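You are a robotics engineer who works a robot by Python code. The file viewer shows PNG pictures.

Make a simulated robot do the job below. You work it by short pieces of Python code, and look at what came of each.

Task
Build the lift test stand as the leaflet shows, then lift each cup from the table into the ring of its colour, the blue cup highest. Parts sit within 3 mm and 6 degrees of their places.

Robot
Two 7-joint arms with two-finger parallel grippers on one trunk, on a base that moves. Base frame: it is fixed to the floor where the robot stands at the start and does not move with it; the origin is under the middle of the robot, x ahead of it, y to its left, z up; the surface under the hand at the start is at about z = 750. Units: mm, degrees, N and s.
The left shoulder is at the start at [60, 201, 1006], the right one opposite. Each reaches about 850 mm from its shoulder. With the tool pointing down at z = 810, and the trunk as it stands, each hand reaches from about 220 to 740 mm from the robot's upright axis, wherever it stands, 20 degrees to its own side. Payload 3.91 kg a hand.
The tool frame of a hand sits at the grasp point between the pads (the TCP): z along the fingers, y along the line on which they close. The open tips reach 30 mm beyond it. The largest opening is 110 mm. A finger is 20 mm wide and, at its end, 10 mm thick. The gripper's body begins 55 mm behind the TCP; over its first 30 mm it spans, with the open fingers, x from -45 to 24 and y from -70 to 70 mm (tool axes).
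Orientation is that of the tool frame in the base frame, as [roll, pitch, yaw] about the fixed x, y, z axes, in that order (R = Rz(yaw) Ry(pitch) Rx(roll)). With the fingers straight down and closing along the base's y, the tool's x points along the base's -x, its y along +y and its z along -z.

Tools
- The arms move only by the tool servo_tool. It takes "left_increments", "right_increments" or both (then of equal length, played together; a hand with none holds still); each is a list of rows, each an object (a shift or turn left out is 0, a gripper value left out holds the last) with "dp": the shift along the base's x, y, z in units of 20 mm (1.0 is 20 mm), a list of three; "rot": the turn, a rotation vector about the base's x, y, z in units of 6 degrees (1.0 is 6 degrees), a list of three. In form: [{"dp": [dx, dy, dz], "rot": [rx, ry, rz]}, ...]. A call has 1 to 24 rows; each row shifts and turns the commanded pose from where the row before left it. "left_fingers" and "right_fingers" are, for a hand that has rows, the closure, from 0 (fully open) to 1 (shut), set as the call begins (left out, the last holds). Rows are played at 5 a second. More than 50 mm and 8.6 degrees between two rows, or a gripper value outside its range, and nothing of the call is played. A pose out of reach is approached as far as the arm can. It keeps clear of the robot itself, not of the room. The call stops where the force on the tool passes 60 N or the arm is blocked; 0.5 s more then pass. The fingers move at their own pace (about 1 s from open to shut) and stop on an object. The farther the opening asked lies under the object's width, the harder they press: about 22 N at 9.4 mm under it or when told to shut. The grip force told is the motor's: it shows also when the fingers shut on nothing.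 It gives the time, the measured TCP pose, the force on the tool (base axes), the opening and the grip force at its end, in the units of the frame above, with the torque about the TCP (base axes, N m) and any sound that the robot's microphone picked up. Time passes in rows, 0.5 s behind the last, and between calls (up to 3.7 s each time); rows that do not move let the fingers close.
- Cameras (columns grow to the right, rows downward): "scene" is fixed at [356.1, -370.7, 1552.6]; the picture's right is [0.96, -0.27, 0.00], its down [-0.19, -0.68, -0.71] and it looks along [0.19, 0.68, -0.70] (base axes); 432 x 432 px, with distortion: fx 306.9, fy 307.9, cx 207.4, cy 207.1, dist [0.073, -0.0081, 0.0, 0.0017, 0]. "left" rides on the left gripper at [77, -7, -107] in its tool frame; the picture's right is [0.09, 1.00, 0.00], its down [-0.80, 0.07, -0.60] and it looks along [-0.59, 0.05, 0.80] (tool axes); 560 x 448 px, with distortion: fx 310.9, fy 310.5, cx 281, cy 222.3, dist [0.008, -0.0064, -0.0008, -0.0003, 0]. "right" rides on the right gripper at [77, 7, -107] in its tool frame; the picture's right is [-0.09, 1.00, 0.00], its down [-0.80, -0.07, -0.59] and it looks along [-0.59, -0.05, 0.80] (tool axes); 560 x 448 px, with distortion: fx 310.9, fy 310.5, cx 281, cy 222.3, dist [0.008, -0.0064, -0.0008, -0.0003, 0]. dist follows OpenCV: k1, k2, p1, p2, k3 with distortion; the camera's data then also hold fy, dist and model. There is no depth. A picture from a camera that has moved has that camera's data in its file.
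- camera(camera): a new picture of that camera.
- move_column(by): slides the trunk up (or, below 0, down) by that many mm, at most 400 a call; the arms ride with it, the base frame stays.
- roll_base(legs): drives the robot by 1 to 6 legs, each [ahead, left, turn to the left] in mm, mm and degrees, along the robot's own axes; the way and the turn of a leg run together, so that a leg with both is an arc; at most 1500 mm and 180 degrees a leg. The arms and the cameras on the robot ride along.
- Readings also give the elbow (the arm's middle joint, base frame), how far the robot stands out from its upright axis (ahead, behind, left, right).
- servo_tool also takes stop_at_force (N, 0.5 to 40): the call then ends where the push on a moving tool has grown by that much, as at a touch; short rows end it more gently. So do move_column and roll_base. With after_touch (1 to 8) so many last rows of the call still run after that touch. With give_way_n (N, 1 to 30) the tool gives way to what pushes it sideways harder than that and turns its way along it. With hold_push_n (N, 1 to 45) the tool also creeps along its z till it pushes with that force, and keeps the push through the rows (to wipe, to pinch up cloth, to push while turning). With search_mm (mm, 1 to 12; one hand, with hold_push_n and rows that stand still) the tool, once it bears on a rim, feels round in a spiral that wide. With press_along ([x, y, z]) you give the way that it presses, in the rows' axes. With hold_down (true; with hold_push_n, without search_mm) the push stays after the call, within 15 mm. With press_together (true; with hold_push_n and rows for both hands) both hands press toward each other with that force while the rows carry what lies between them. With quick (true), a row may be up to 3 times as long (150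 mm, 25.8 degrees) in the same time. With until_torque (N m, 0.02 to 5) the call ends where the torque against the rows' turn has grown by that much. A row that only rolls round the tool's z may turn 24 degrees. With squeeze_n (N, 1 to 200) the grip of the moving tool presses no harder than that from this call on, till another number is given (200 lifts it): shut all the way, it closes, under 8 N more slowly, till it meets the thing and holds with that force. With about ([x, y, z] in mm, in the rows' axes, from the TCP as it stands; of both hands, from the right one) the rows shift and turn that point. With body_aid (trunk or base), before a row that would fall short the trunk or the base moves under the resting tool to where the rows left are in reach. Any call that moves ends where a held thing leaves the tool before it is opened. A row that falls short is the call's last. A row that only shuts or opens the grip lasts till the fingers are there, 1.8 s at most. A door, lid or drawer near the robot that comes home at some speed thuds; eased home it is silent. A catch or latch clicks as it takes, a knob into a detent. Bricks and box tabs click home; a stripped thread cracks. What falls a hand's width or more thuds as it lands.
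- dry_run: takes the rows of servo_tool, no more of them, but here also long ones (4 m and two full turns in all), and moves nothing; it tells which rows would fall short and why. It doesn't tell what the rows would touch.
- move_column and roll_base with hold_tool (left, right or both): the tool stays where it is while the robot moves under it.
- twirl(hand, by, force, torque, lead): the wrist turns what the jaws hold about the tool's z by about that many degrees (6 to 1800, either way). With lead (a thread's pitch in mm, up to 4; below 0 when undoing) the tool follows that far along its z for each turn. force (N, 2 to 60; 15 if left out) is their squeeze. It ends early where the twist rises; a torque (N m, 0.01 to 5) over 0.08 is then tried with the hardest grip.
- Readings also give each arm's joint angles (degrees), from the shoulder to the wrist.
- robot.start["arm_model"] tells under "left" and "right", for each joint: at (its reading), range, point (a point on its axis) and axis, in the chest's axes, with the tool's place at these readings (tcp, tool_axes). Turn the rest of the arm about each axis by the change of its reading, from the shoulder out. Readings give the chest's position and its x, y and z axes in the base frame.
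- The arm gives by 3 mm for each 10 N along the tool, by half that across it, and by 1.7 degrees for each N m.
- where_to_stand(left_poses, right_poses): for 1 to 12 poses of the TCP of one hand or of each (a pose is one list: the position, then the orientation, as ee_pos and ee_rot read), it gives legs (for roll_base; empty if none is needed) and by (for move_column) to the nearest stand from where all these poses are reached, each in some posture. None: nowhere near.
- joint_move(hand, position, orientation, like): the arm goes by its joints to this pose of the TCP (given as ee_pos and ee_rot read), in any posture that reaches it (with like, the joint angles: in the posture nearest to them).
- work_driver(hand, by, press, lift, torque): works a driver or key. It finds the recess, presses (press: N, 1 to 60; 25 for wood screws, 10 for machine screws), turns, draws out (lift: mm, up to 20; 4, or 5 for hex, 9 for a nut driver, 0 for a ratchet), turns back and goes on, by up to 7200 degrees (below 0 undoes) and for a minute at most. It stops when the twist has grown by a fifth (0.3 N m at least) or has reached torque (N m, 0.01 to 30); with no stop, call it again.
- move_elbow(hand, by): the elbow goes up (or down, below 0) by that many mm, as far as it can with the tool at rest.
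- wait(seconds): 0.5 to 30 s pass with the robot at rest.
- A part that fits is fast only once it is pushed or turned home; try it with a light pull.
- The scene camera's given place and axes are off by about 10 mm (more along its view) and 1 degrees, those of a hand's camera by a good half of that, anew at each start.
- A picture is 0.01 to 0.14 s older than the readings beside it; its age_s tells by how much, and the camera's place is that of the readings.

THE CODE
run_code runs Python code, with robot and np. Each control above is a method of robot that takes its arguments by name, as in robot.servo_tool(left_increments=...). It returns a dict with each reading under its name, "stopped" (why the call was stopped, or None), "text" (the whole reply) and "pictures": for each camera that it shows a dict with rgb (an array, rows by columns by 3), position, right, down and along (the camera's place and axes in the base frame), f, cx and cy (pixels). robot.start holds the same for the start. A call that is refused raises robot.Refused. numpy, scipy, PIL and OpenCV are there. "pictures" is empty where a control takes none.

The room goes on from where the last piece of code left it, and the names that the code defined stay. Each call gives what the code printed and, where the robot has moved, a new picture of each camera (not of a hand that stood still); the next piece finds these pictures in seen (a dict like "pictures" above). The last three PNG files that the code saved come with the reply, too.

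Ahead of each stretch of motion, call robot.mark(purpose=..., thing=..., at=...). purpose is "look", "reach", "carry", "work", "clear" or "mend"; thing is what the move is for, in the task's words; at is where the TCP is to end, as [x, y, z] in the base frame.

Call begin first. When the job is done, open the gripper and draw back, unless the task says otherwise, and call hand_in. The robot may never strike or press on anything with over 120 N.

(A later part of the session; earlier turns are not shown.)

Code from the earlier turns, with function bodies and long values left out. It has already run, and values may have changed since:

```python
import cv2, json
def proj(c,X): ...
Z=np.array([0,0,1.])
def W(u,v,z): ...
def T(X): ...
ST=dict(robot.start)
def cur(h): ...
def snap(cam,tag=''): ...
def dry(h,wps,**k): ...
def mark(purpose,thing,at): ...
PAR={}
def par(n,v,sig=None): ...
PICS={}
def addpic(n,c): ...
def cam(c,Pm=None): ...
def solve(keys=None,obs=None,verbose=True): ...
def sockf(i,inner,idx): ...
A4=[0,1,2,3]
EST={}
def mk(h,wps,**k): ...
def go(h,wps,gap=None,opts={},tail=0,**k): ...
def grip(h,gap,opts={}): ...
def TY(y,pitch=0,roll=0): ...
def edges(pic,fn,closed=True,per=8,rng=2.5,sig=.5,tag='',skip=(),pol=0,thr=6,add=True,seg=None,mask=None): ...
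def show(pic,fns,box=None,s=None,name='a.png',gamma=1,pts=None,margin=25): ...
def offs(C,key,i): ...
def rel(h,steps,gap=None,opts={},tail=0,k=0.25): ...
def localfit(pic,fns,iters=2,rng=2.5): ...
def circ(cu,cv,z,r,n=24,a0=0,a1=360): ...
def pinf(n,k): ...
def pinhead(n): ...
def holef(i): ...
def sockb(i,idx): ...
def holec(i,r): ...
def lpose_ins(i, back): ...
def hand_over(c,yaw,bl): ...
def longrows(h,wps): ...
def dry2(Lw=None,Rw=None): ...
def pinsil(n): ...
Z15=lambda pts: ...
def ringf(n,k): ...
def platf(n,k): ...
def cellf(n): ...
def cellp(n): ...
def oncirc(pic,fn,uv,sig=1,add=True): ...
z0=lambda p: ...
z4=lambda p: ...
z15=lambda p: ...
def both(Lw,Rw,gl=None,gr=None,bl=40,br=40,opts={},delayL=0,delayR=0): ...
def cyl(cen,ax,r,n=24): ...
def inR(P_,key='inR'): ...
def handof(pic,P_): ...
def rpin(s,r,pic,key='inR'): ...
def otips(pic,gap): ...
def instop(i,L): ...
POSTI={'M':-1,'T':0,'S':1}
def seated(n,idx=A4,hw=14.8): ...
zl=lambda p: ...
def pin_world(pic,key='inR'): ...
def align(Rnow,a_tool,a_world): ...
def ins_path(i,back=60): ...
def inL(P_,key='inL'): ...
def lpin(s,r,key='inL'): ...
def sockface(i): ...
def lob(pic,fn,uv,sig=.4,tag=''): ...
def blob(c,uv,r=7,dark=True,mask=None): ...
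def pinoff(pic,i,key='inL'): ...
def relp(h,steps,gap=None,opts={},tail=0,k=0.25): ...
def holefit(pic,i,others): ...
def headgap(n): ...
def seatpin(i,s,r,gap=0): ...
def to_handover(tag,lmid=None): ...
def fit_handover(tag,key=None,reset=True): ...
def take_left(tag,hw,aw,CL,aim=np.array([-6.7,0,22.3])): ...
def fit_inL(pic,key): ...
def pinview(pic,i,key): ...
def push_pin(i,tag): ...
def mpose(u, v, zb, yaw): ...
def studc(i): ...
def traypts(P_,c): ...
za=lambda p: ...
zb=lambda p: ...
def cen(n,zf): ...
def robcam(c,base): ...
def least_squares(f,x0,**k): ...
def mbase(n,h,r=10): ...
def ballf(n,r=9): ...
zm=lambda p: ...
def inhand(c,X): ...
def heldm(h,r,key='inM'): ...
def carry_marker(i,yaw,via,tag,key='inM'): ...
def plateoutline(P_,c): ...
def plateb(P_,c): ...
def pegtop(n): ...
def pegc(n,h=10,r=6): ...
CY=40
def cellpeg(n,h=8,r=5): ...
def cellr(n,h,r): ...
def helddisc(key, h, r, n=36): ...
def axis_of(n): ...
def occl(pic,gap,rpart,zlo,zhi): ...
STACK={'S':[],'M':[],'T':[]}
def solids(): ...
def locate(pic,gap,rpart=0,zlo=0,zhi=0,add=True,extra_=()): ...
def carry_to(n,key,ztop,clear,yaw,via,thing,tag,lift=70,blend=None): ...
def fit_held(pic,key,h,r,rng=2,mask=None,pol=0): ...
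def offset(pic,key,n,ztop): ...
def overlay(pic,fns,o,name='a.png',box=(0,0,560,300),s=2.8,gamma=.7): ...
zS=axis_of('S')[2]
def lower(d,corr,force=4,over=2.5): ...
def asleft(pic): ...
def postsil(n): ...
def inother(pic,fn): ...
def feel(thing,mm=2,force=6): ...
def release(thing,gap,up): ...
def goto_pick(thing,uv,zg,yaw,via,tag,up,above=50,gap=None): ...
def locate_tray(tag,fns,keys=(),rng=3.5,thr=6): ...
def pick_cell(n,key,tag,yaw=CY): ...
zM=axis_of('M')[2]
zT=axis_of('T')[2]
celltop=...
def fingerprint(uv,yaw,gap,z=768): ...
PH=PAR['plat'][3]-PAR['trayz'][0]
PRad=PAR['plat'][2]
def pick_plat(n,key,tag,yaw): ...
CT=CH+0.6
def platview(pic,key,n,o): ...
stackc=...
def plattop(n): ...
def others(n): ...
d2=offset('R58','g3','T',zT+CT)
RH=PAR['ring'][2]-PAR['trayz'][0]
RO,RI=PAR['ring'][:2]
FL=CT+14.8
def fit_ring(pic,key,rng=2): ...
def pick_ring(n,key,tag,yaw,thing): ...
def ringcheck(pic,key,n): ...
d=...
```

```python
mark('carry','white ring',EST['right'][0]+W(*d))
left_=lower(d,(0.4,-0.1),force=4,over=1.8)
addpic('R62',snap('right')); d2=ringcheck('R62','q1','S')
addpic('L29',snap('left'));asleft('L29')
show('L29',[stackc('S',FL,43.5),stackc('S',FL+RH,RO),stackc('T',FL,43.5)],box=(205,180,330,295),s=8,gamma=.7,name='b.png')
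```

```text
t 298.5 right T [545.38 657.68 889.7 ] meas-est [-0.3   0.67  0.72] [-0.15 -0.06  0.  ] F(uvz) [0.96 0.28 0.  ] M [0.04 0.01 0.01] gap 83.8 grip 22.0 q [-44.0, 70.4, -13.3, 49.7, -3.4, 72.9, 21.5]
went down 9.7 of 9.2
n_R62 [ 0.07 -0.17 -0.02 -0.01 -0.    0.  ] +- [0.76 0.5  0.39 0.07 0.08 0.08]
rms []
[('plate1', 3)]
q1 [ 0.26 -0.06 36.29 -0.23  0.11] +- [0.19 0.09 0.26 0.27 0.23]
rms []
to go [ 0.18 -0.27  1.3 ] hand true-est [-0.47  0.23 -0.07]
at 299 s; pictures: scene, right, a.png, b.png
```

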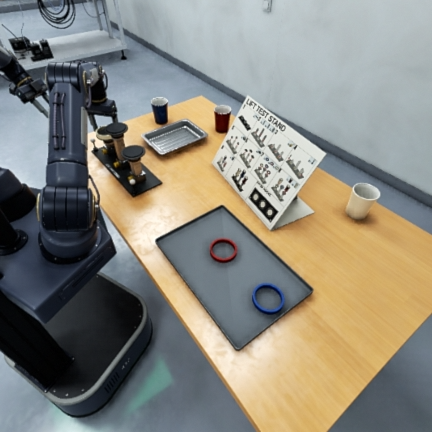

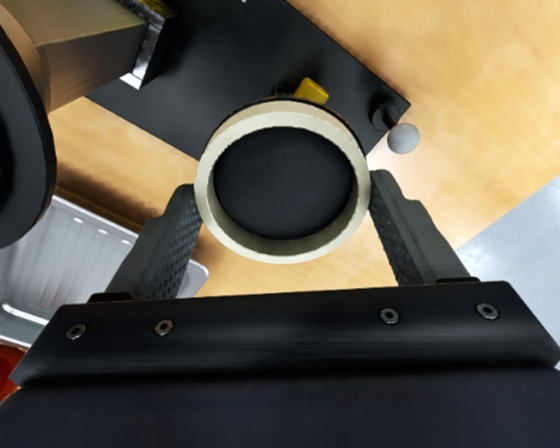

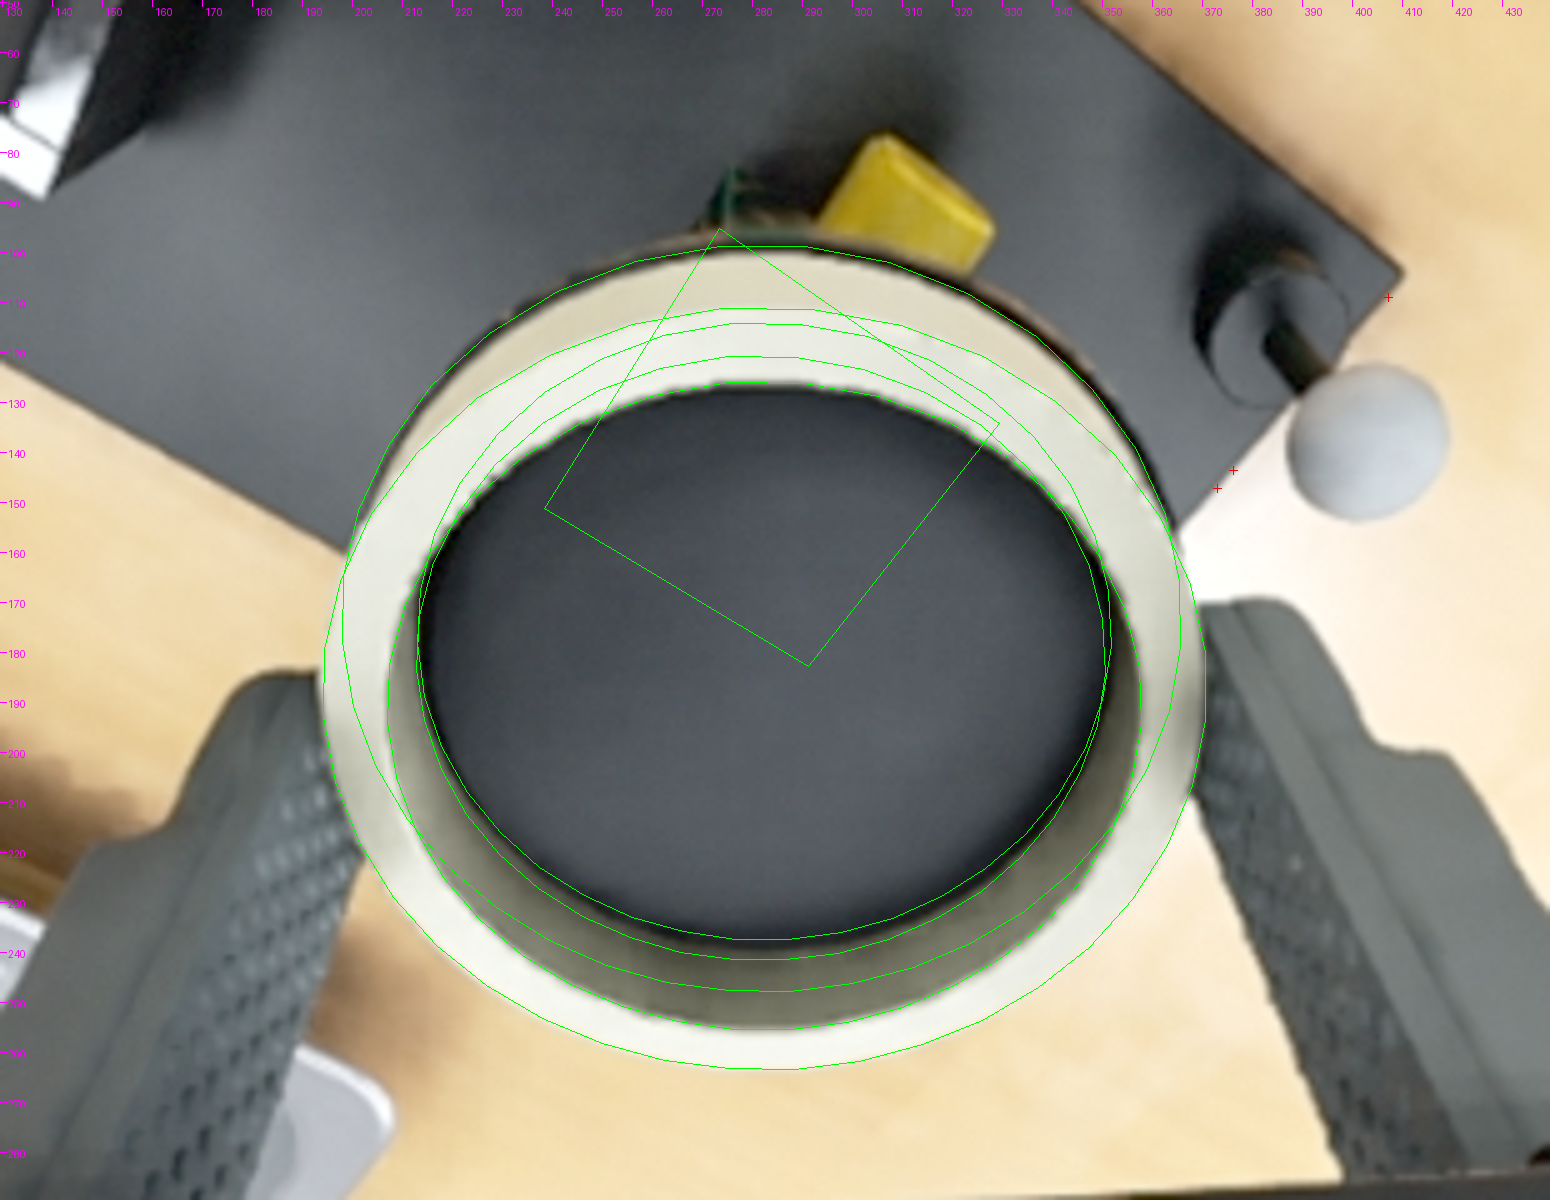

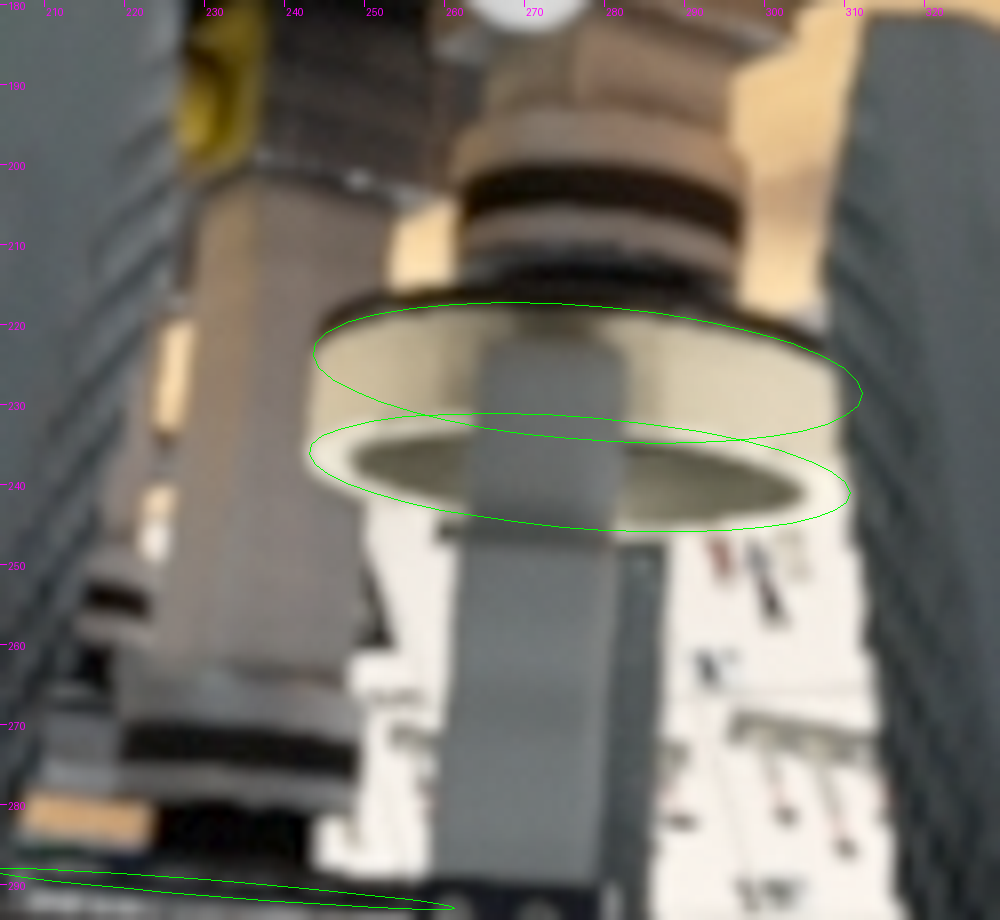

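```python
mark('carry','white ring',EST['right'][0]-Z*1)
z0_=cur('right')[0][2]; rel('right',[(0,0,-.9),(0,0,-.8),(0,0,-.7)],opts={'stop_at_force':4}); print(z0_-cur('right')[0][2])
if ST['stopped'] or ST['right_force'][2]>1.2:
    release('white ring',95,110); STACK['S'].append((zS+FL,zS+FL+RH,43))
    goto_pick('red ring',PAR['rR'],789.5,40,[(W(548,480,1005),TY(CY)),(W(570,280,985),TY(CY))],'R63',118,above=55)
    o=locate_tray('R63',[ringf(n,k) for n in('rR','rB') for k in(0,1)],keys=[],thr=8)
    overlay('R63',[ringf(n,0) for n in('rR',)]+fingerprint(PAR['rR'],40,95),o,gamma=.7)
    addpic('L30',snap('left'));asleft('L30')
    show('L30',[stackc('S',FL,43.5),stackc('S',FL+RH,RO),stackc('T',FL,43.5)],box=(205,180,330,295),s=8,gamma=.7,name='b.png')
```

```text
["stopped in row 3 (right hand): the force on the tool changed by as much as was asked; the commanded pose now lies on the row's line, as far along as the tool got"]
STOP stopped in row 3 (right hand): the force on the tool changed by as much as was asked; the commanded pose now lies on the row's line, as far along as the tool got
t 299.7 right T [545.86 657.82 889.6 ] meas-est [0.26 0.65 2.84] [-0.1  0.1 -0. ] F(uvz) [-0.22  0.83  0.8 ] M [0.03 0.03 0.03] gap 83.8 grip 21.6 q [-43.9, 70.5, -13.2, 49.5, -3.4, 73.0, 21.4]
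0.10000000000002274
t 300.6 right T [544.48 657.27 888.9 ] meas-est [-1.38 -0.55 -0.7 ] [-0.08 -0.06  0.  ] F(uvz) [0.39 1.03 0.2 ] M [ 0.04 -0.01 -0.01] gap 94.8 grip 0.1 q [-43.9, 70.5, -13.3, 49.7, -3.4, 72.9, 21.5]
t 306.0 right T [598.74 -37.67 844.8 ] meas-est [0.81 1.26 0.3 ] [ 0.21 -0.09  0.1 ] F(uvz) [-0.56 -0.64 -0.4 ] M [0.01 0.03 0.01] gap 94.8 grip 0.0 q [18.9, 22.1, -36.0, 105.1, 0.8, 40.8, -69.6]
n_R63 [-0.01 -1.8   0.21 -0.02 -0.01 -0.01] +- [0.27 0.28 0.27 0.08 0.07 0.08]
rms []
true-est [-0.21 -0.87 -0.17]
at 306 s; pictures: scene, right, a.png, b.png
```

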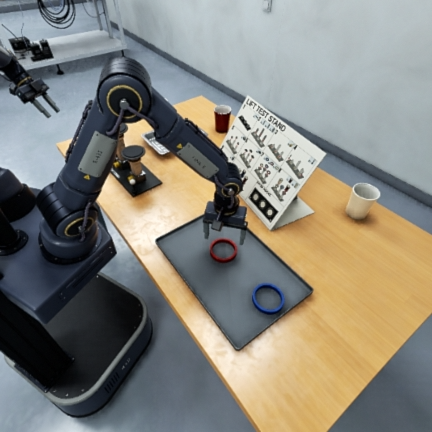

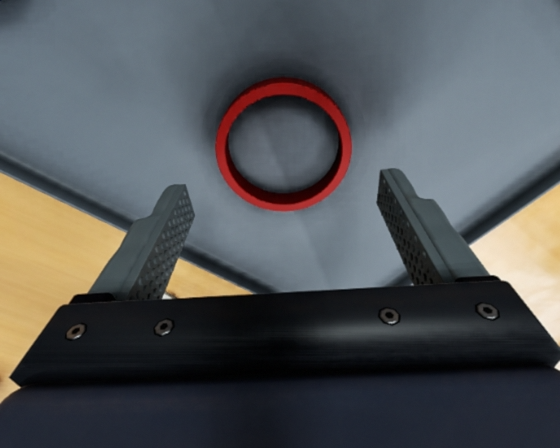

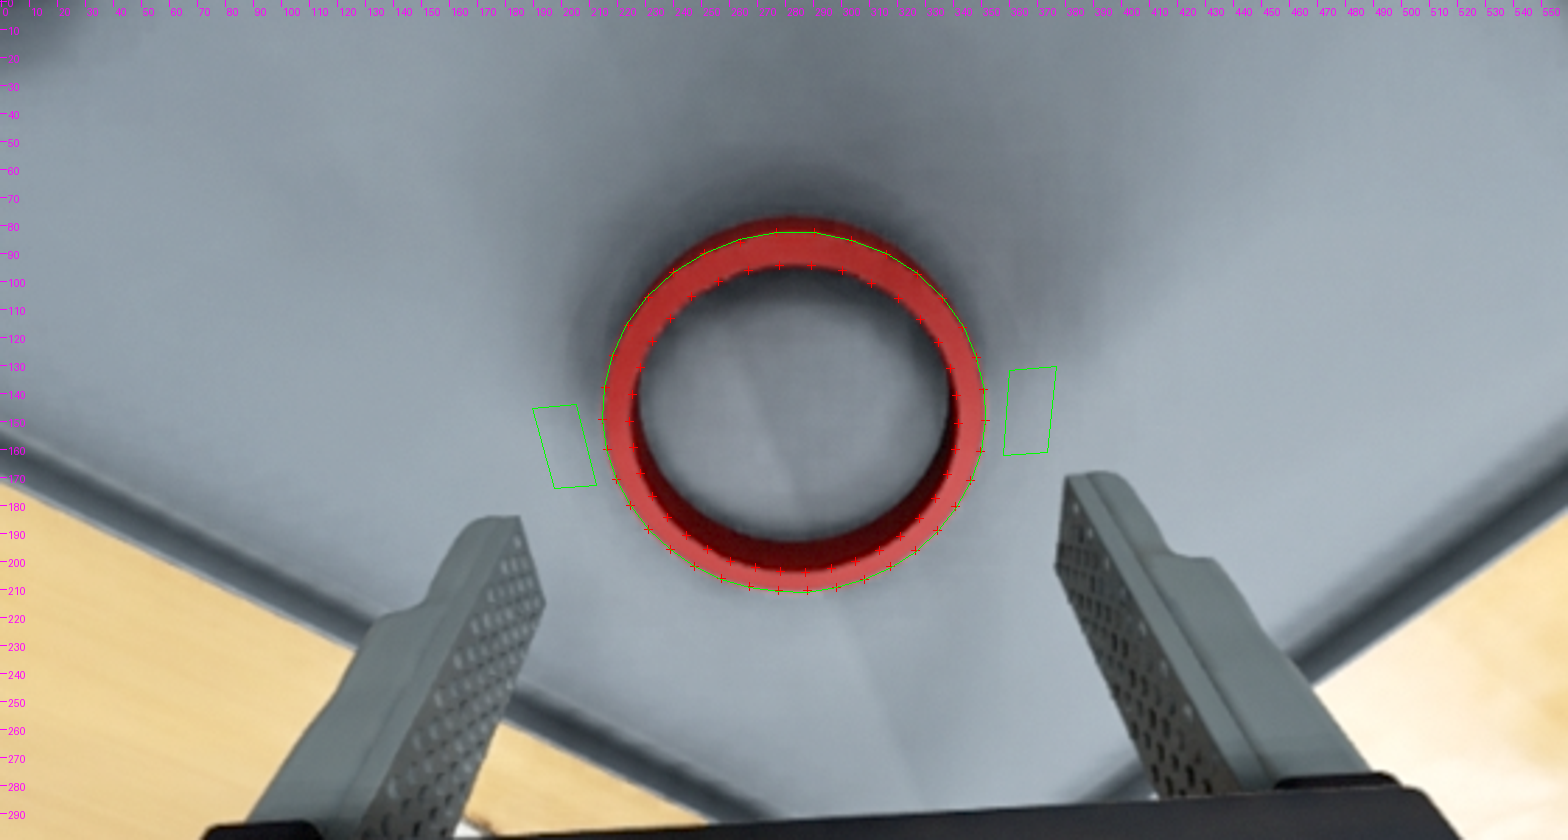

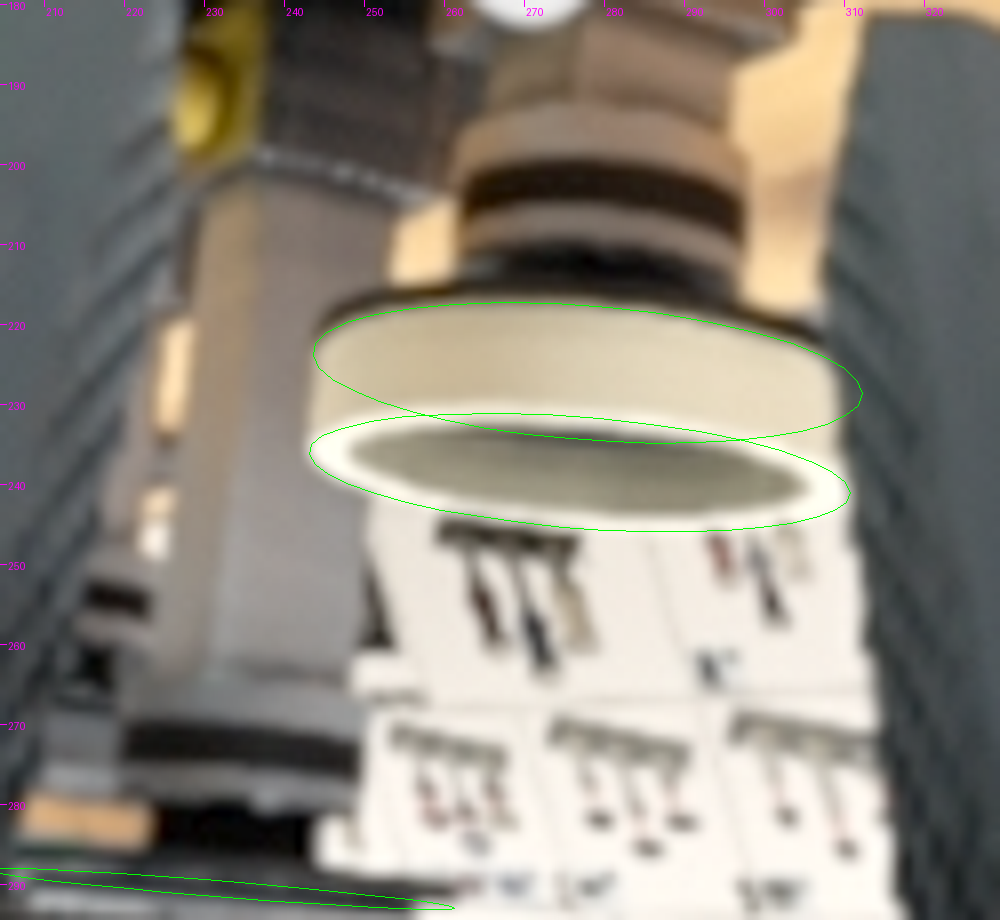

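```python
FL=CT+13.8
if pick_ring('rR','q2','R64',40,'red ring'):
    carry_to('M','q2',zM+FL,11,CY,[],'red ring','R65',lift=150)
    d=ringcheck('R65','q2','M')
```

```text
t 307.3 right T [598.45 -39.27 789.5 ] meas-est [ 0.52 -0.34  0.  ] [ 0.21 -0.09  0.1 ] F(uvz) [-0.35 -0.08  0.8 ] M [ 0.02  0.02 -0.04] gap 94.8 grip 0.0 q [25.1, 29.6, -31.7, 105.6, 5.3, 32.7, -73.3]
t 308.8 right T [598.56 -38.99 789.7 ] meas-est [0.5  0.02 0.2 ] [ 0.15 -0.07  0.08] F(uvz) [ 0.82 -0.1   1.6 ] M [-0.06  0.01  0.03] gap 83.8 grip 22.1 q [25.2, 29.5, -31.7, 105.6, 5.3, 32.8, -73.4]
q2 [ 0.02  0.04 35.02  0.05  0.01] +- [0.17 0.09 0.24 0.25 0.22]
rms []
t 313.4 right T [550.14 425.83 938.5 ] meas-est [-0.13 -0.87 -0.15] [ 0.27 -0.17  0.1 ] F(uvz) [-0.33 -0.3   0.1 ] M [-0.03  0.    0.  ] gap 83.8 grip 22.2 q [-35.9, 33.2, -14.1, 98.2, -12.6, 57.9, 12.9]
n_R65 [ 0.4  -0.04 -0.    0.   -0.01 -0.03] +- [0.44 0.38 0.39 0.07 0.07 0.06]
rms []
[('plate2', 2), ('plate3', 23), ('sockS', 5)]
q2 [-0.16  0.07 35.01  0.3   0.1 ] +- [0.19 0.09 0.24 0.27 0.23]
rms []
to go [-0.83  1.33 -9.77] hand true-est [ 0.67 -1.35 -1.2 ]
at 313 s; pictures: scene, right, a.png
```

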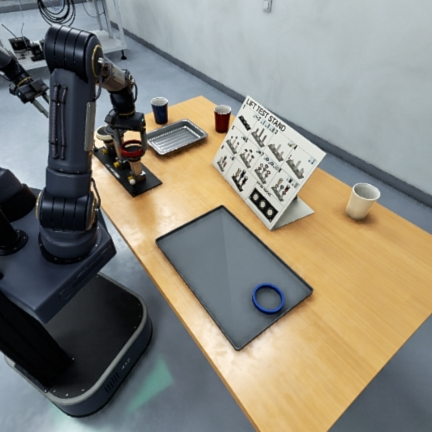

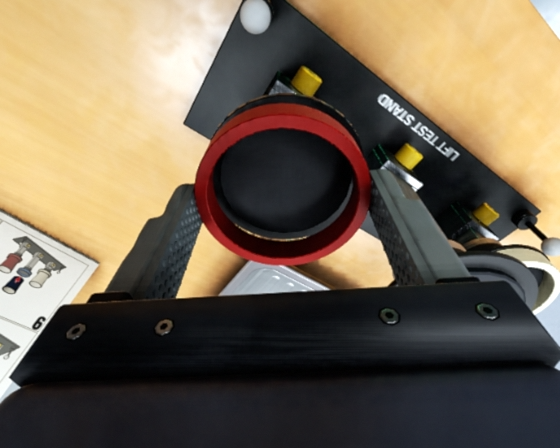

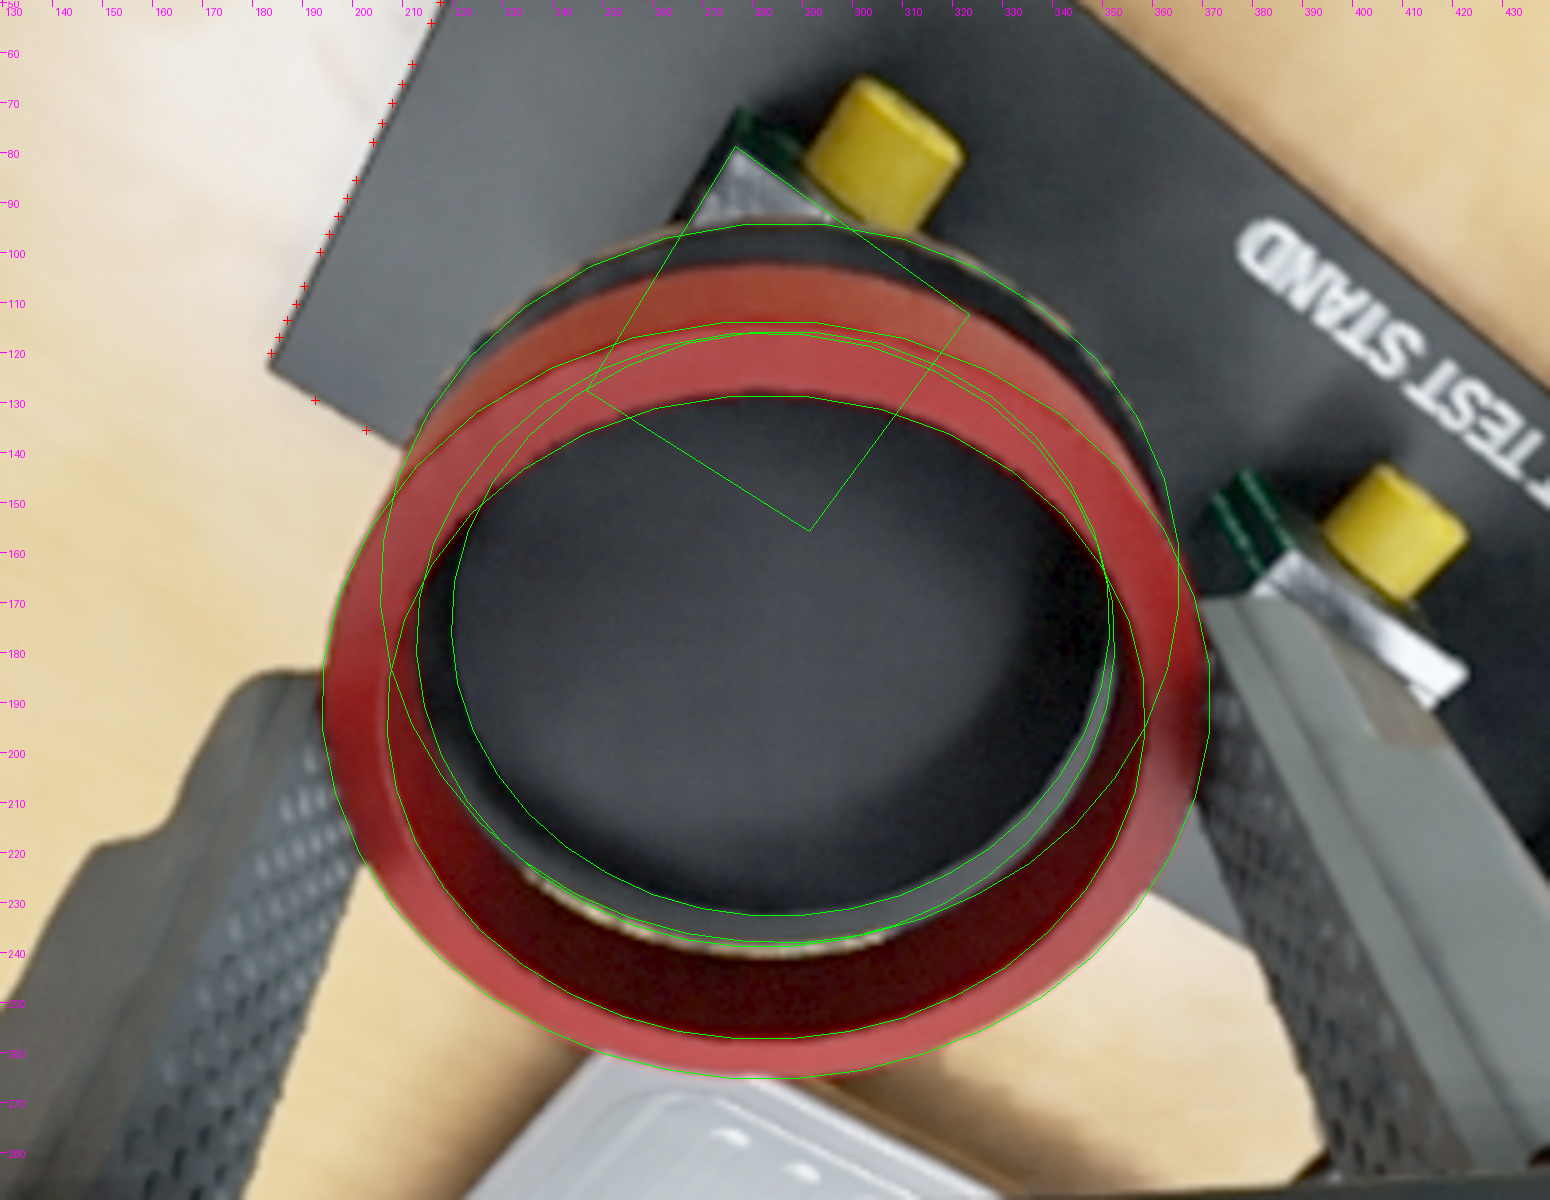

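```python
import inspect
print(d, EST['right'][0], cur('right')[0])
```

```text
[-0.83  1.33 -9.77] [363.96 593.44 938.61] [364.1 592.8 938.5]
at 313 s; pictures: none, as the robot has not moved
```

```python
mark('carry','red ring',EST['right'][0]+W(*d)); print(lower(d,(-0.5,1.0),force=4,over=2))
addpic('R66',snap('right')); d=ringcheck('R66','q2','M')
```

```text
["stopped in row 7 (right hand): the force on the tool changed by as much as was asked; the commanded pose now lies on the row's line, as far along as the tool got"]
STOP stopped in row 7 (right hand): the force on the tool changed by as much as was asked; the commanded pose now lies on the row's line, as far along as the tool got
t 315.5 right T [550.12 427.76 929.3 ] meas-est [0.38 0.28 2.46] [ 0.2  -0.12  0.08] F(uvz) [ 0.22 -0.83 -0.7 ] M [ 0.02 -0.02  0.03] gap 83.8 grip 21.8 q [-35.7, 34.2, -14.0, 98.6, -12.6, 56.4, 13.2]
went down 9.2 of 9.8
0.5688211368174052
n_R66 [ 0.17 -0.1  -0.06 -0.01  0.   -0.02] +- [0.41 0.34 0.34 0.06 0.07 0.06]
rms []
[('plate1', 1), ('plate2', 3), ('plate3', 22), ('sockM', 1), ('sockS', 5)]
q2 [-0.24  0.06 35.14  0.3   0.18] +- [0.19 0.09 0.24 0.27 0.24]
rms []
to go [-0.23 -0.55 -0.83] hand true-est [ 0.11 -0.83 -0.7 ]
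at 316 s; pictures: scene, right, a.png
```

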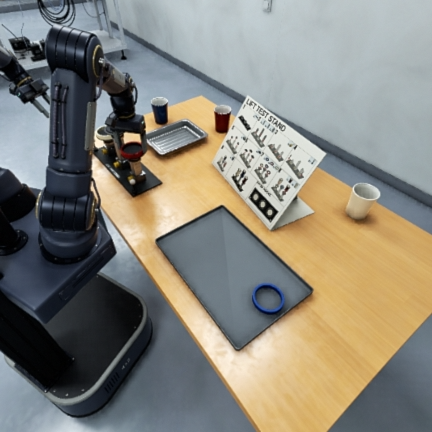

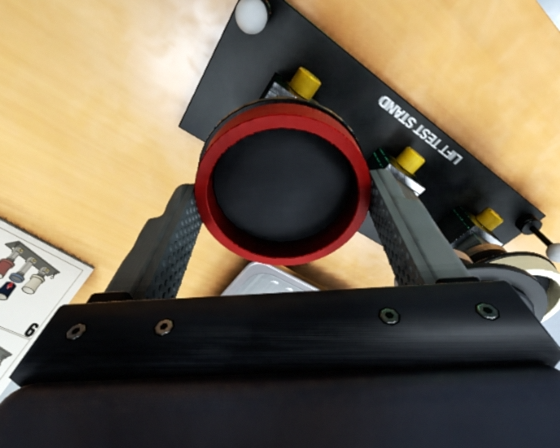

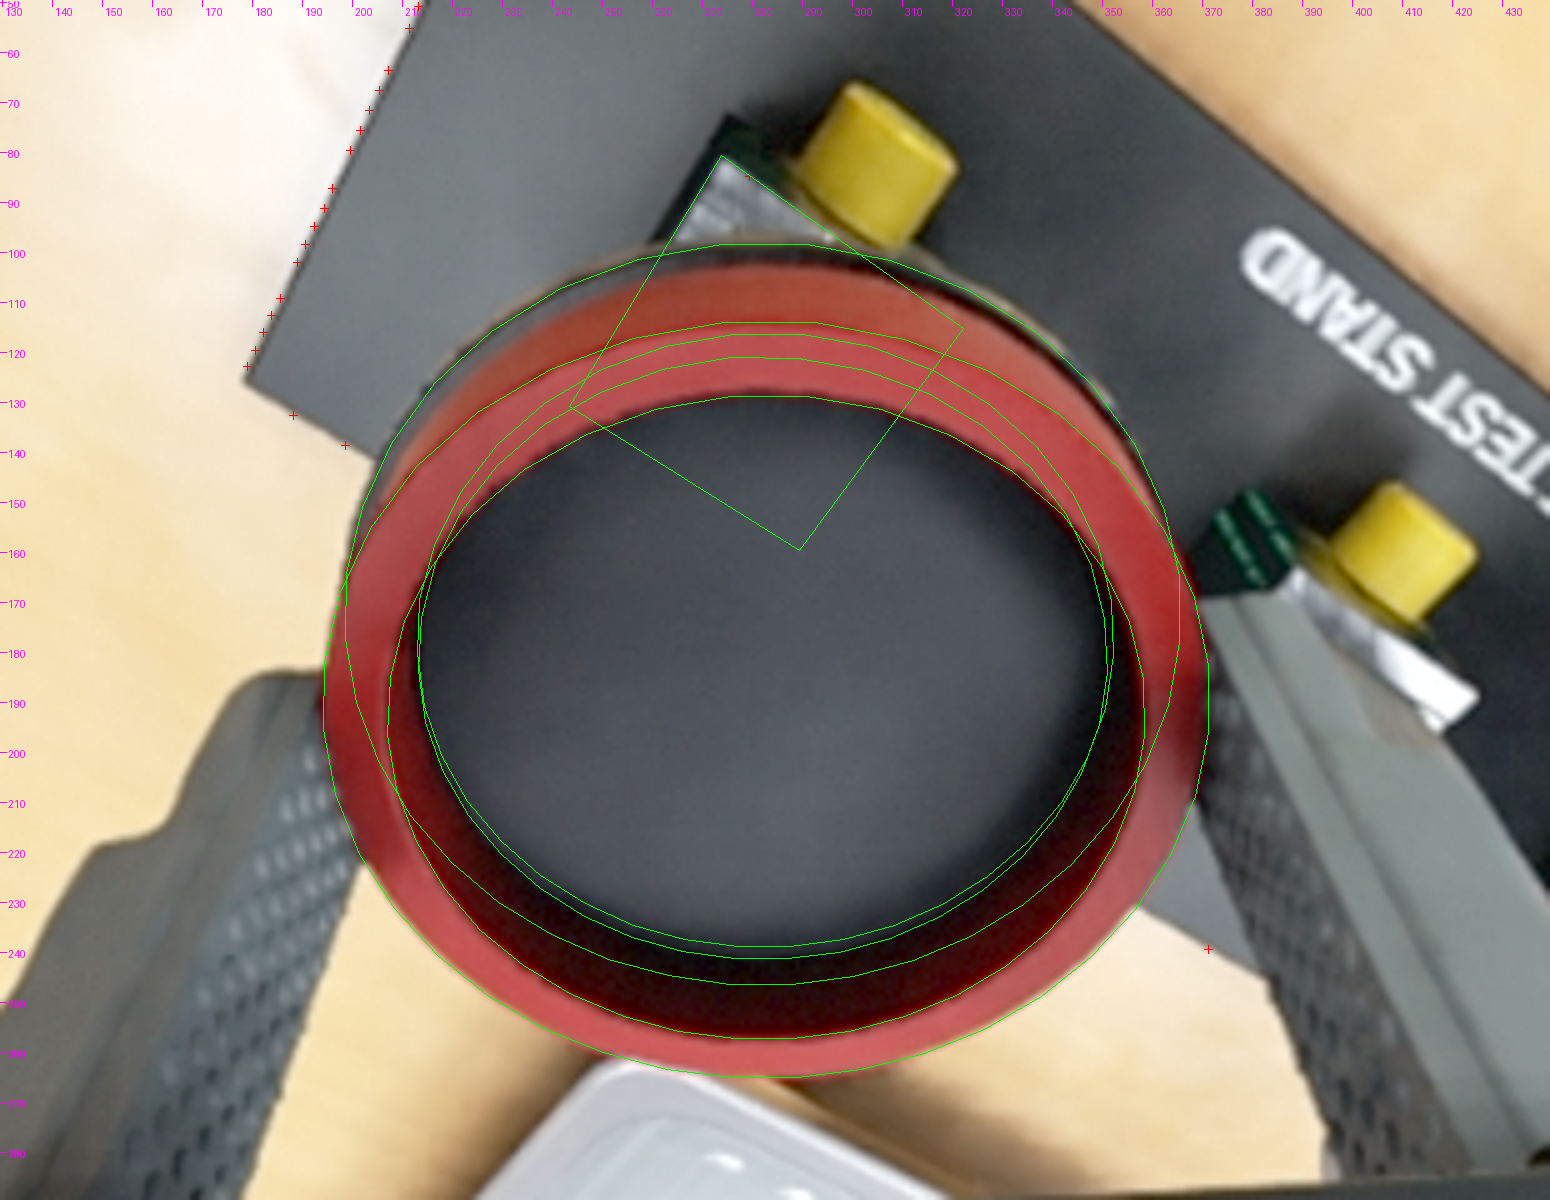

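```python
release('red ring',95,55); STACK['M'].append((zM+FL,zM+FL+RH,43))
addpic('R67',snap('right'))
print(PAR['rB'], [k for k in PICS][-20:])
for yaw in (40,50,60):
    print(yaw,[[T(p)[:2].round(0).tolist() for p in f] for f in fingerprint(PAR['rB'],yaw,95)])
p0,R0_=EST['right']; uv=PAR['rB']
dry('right',[(p0+Z*55,R0_),(W(uv[0]-5,uv[1]+50,789.5+100),TY(45)),(W(uv[0],uv[1],789.5+55),TY(45)),(W(uv[0],uv[1],789.5),TY(45))])
```

```text
t 316.3 right T [550.97 427.76 928.3 ] meas-est [ 0.85 -0.   -1.  ] [-0.14  0.01 -0.  ] F(uvz) [-0.18  0.93  0.7 ] M [-0.02 -0.   -0.01] gap 95.0 grip 0.0 q [-35.6, 34.2, -14.1, 98.7, -12.6, 56.4, 13.1]
[ 593.98 -238.69] ['R51', 'L28', 'R52', 'R53', 'R54', 'R55', 'R56', 'R57', 'R58', 'R59', 'R60', 'R61', 'R62', 'L29', 'R63', 'L30', 'R64', 'R65', 'R66', 'R67']
40 [[[617.0, -282.0], [623.0, -289.0], [639.0, -276.0], [632.0, -269.0]], [[556.0, -209.0], [549.0, -201.0], [565.0, -188.0], [571.0, -196.0]]]
50 [[[624.0, -277.0], [632.0, -283.0], [644.0, -268.0], [637.0, -262.0]], [[551.0, -216.0], [544.0, -209.0], [556.0, -194.0], [564.0, -200.0]]]
60 [[[630.0, -271.0], [639.0, -276.0], [649.0, -259.0], [640.0, -254.0]], [[548.0, -224.0], [539.0, -219.0], [549.0, -201.0], [558.0, -206.0]]]
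20 rows
every row is in reach
at 316 s; pictures: scene, right
```

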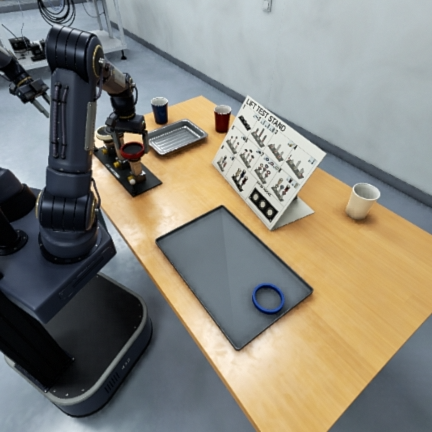

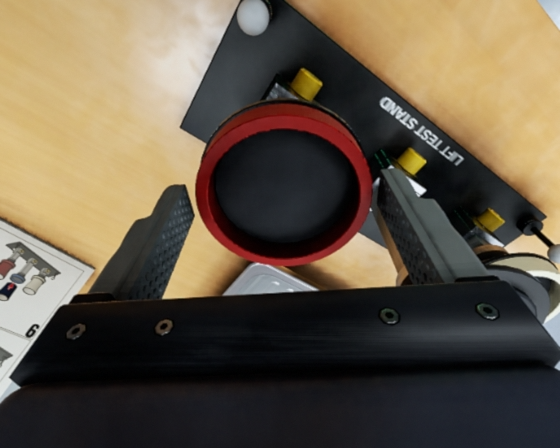

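```python
yaw=52
p0,R0_=EST['right']; uv=PAR['rB']
wps=[(p0+Z*62,R0_),(W(uv[0]-5,uv[1]+50,789.5+100),TY(yaw)),(W(uv[0],uv[1],789.5+55),TY(yaw)),(W(uv[0],uv[1],789.5),TY(yaw))]
rows=mk('right',wps); r=robot.dry_run(right_increments=rows[:24]); print(len(rows),r['text'][:300])
if 'every row' in r['text']:
    goto_pick('blue ring',PAR['rB'],789.5,yaw,[],'R68',62,above=55)
    o=locate_tray('R68',[ringf('rB',k) for k in(0,1)],thr=8)
    print(PAR['rB'])
    overlay('R68',[ringf('rB',k) for k in(0,1)]+[(lambda P,C,f=f:np.array(f+f[:1])) for f in fingerprint(PAR['rB'],yaw,95)],o)
```

```text
20 every row is in reach
t 321.2 right T [ 595.59 -238.1   845.7 ] meas-est [1.61 0.6  1.2 ] [ 0.08 -0.06 -0.3 ] F(uvz) [-0.3   1.18  0.3 ] M [-0.01  0.01  0.01] gap 95.0 grip 0.0 q [48.4, 34.2, -34.1, 74.1, 15.7, 57.4, -110.5]
n_R68 [-0.   -1.   -0.01 -0.03  0.   -0.  ] +- [0.28 0.28 0.27 0.08 0.08 0.08]
rms []
true-est [-0.   -0.92  0.79]
[ 593.98 -238.69]
at 321 s; pictures: scene, right, a.png
```

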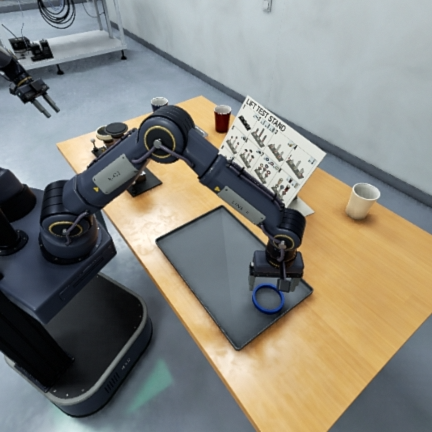

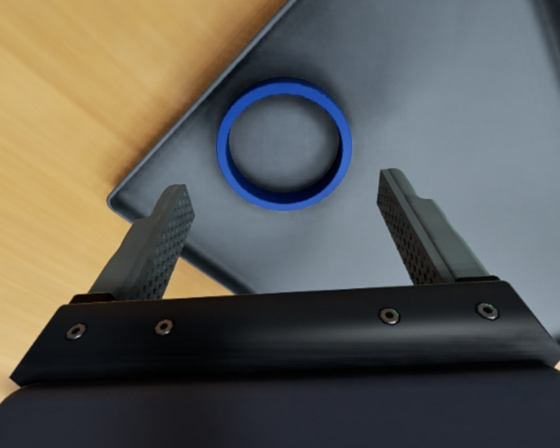

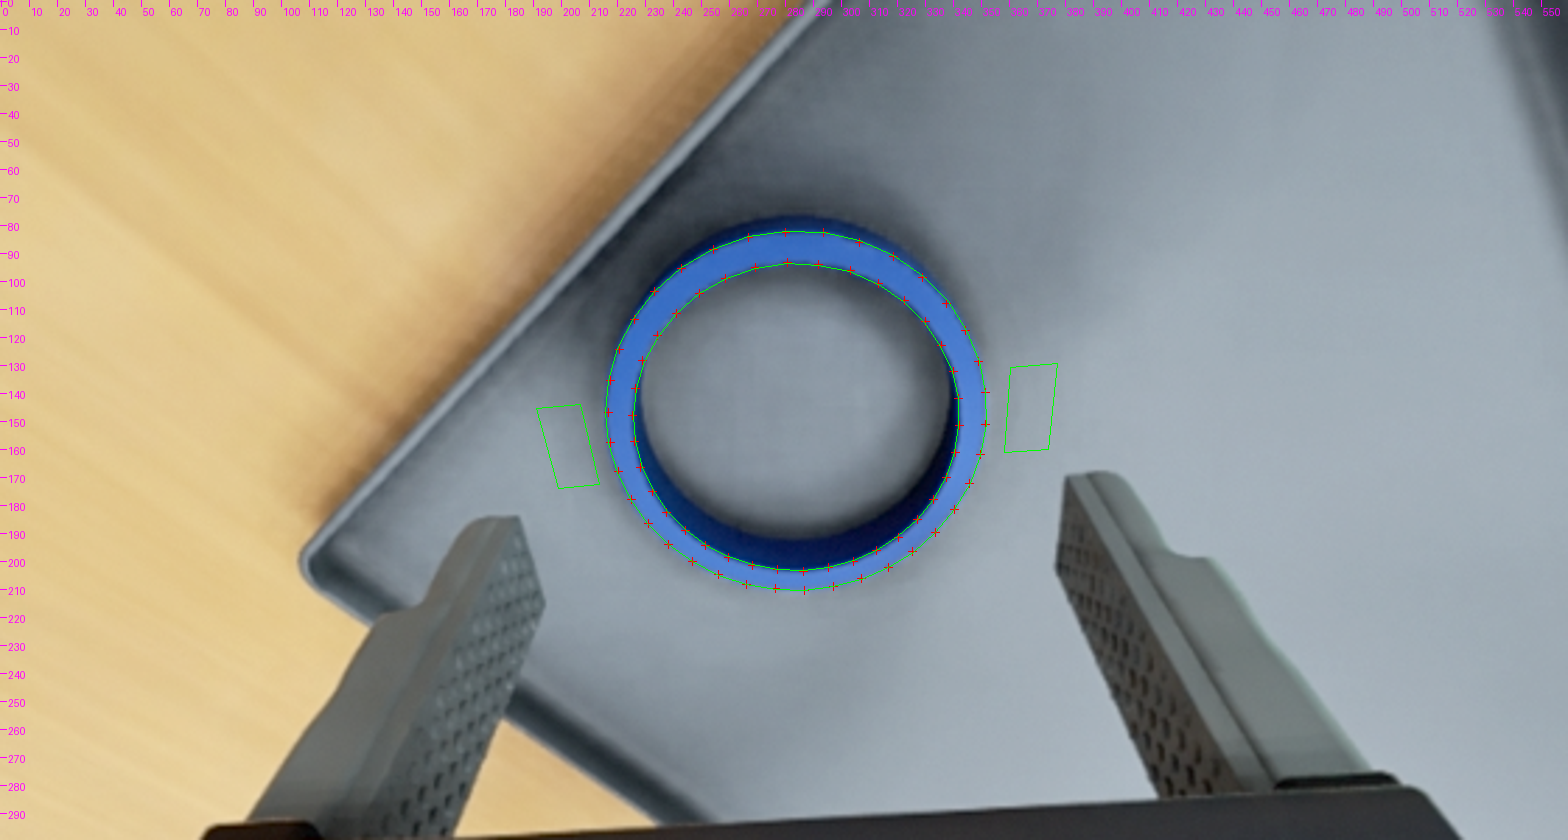

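```python
ok=pick_ring('rB','q3','R69',yaw,'blue ring')
print(ok)
if ok:
    carry_to('T','q3',zT+FL,11,CY,[(W(570,250,1005),TY(CY))],'blue ring','R70',lift=70)
    d=ringcheck('R70','q3','T')
```

```text
t 322.7 right T [ 593.53 -239.03  789.5 ] meas-est [-0.45 -0.33  0.  ] [ 0.14  0.02 -0.3 ] F(uvz) [-0.17  0.39  1.  ] M [ 0.    0.01 -0.01] gap 95.0 grip 0.1 q [51.5, 39.9, -31.4, 74.6, 18.0, 51.2, -112.1]
t 323.8 right T [ 593.88 -238.95  789.8 ] meas-est [ 0.01 -0.17  0.3 ] [0.15 0.23 0.18] F(uvz) [-0.33 -1.16 -0.7 ] M [0.   0.01 0.01] gap 83.8 grip 21.6 q [51.5, 39.9, -31.4, 74.5, 17.7, 51.5, -112.1]
q3 [-0.47  0.03 35.1  -0.07  0.11] +- [0.18 0.09 0.24 0.25 0.23]
rms []
True
t 329.4 right T [546.55 541.68 979.1 ] meas-est [-0.47  0.2   0.01] [-0.  -0.   0.2] F(uvz) [0.61 0.2  0.3 ] M [-0.02 -0.02  0.02] gap 83.8 grip 22.3 q [-41.8, 45.8, -10.9, 74.2, -9.4, 71.8, 19.1]
n_R70 [ 0.04 -0.16 -0.05 -0.01  0.   -0.01] +- [0.42 0.42 0.38 0.07 0.07 0.08]
rms []
[('plate2', 3), ('sockM', 2), ('sockT', 7), ('sockS', 1)]
q3 [-0.48  0.07 35.13  0.28  0.19] +- [0.19 0.09 0.25 0.26 0.24]
rms []
to go [  1.04   0.82 -10.99] hand true-est [-0.91 -0.84  0.02]
at 329 s; pictures: scene, right, a.png
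```

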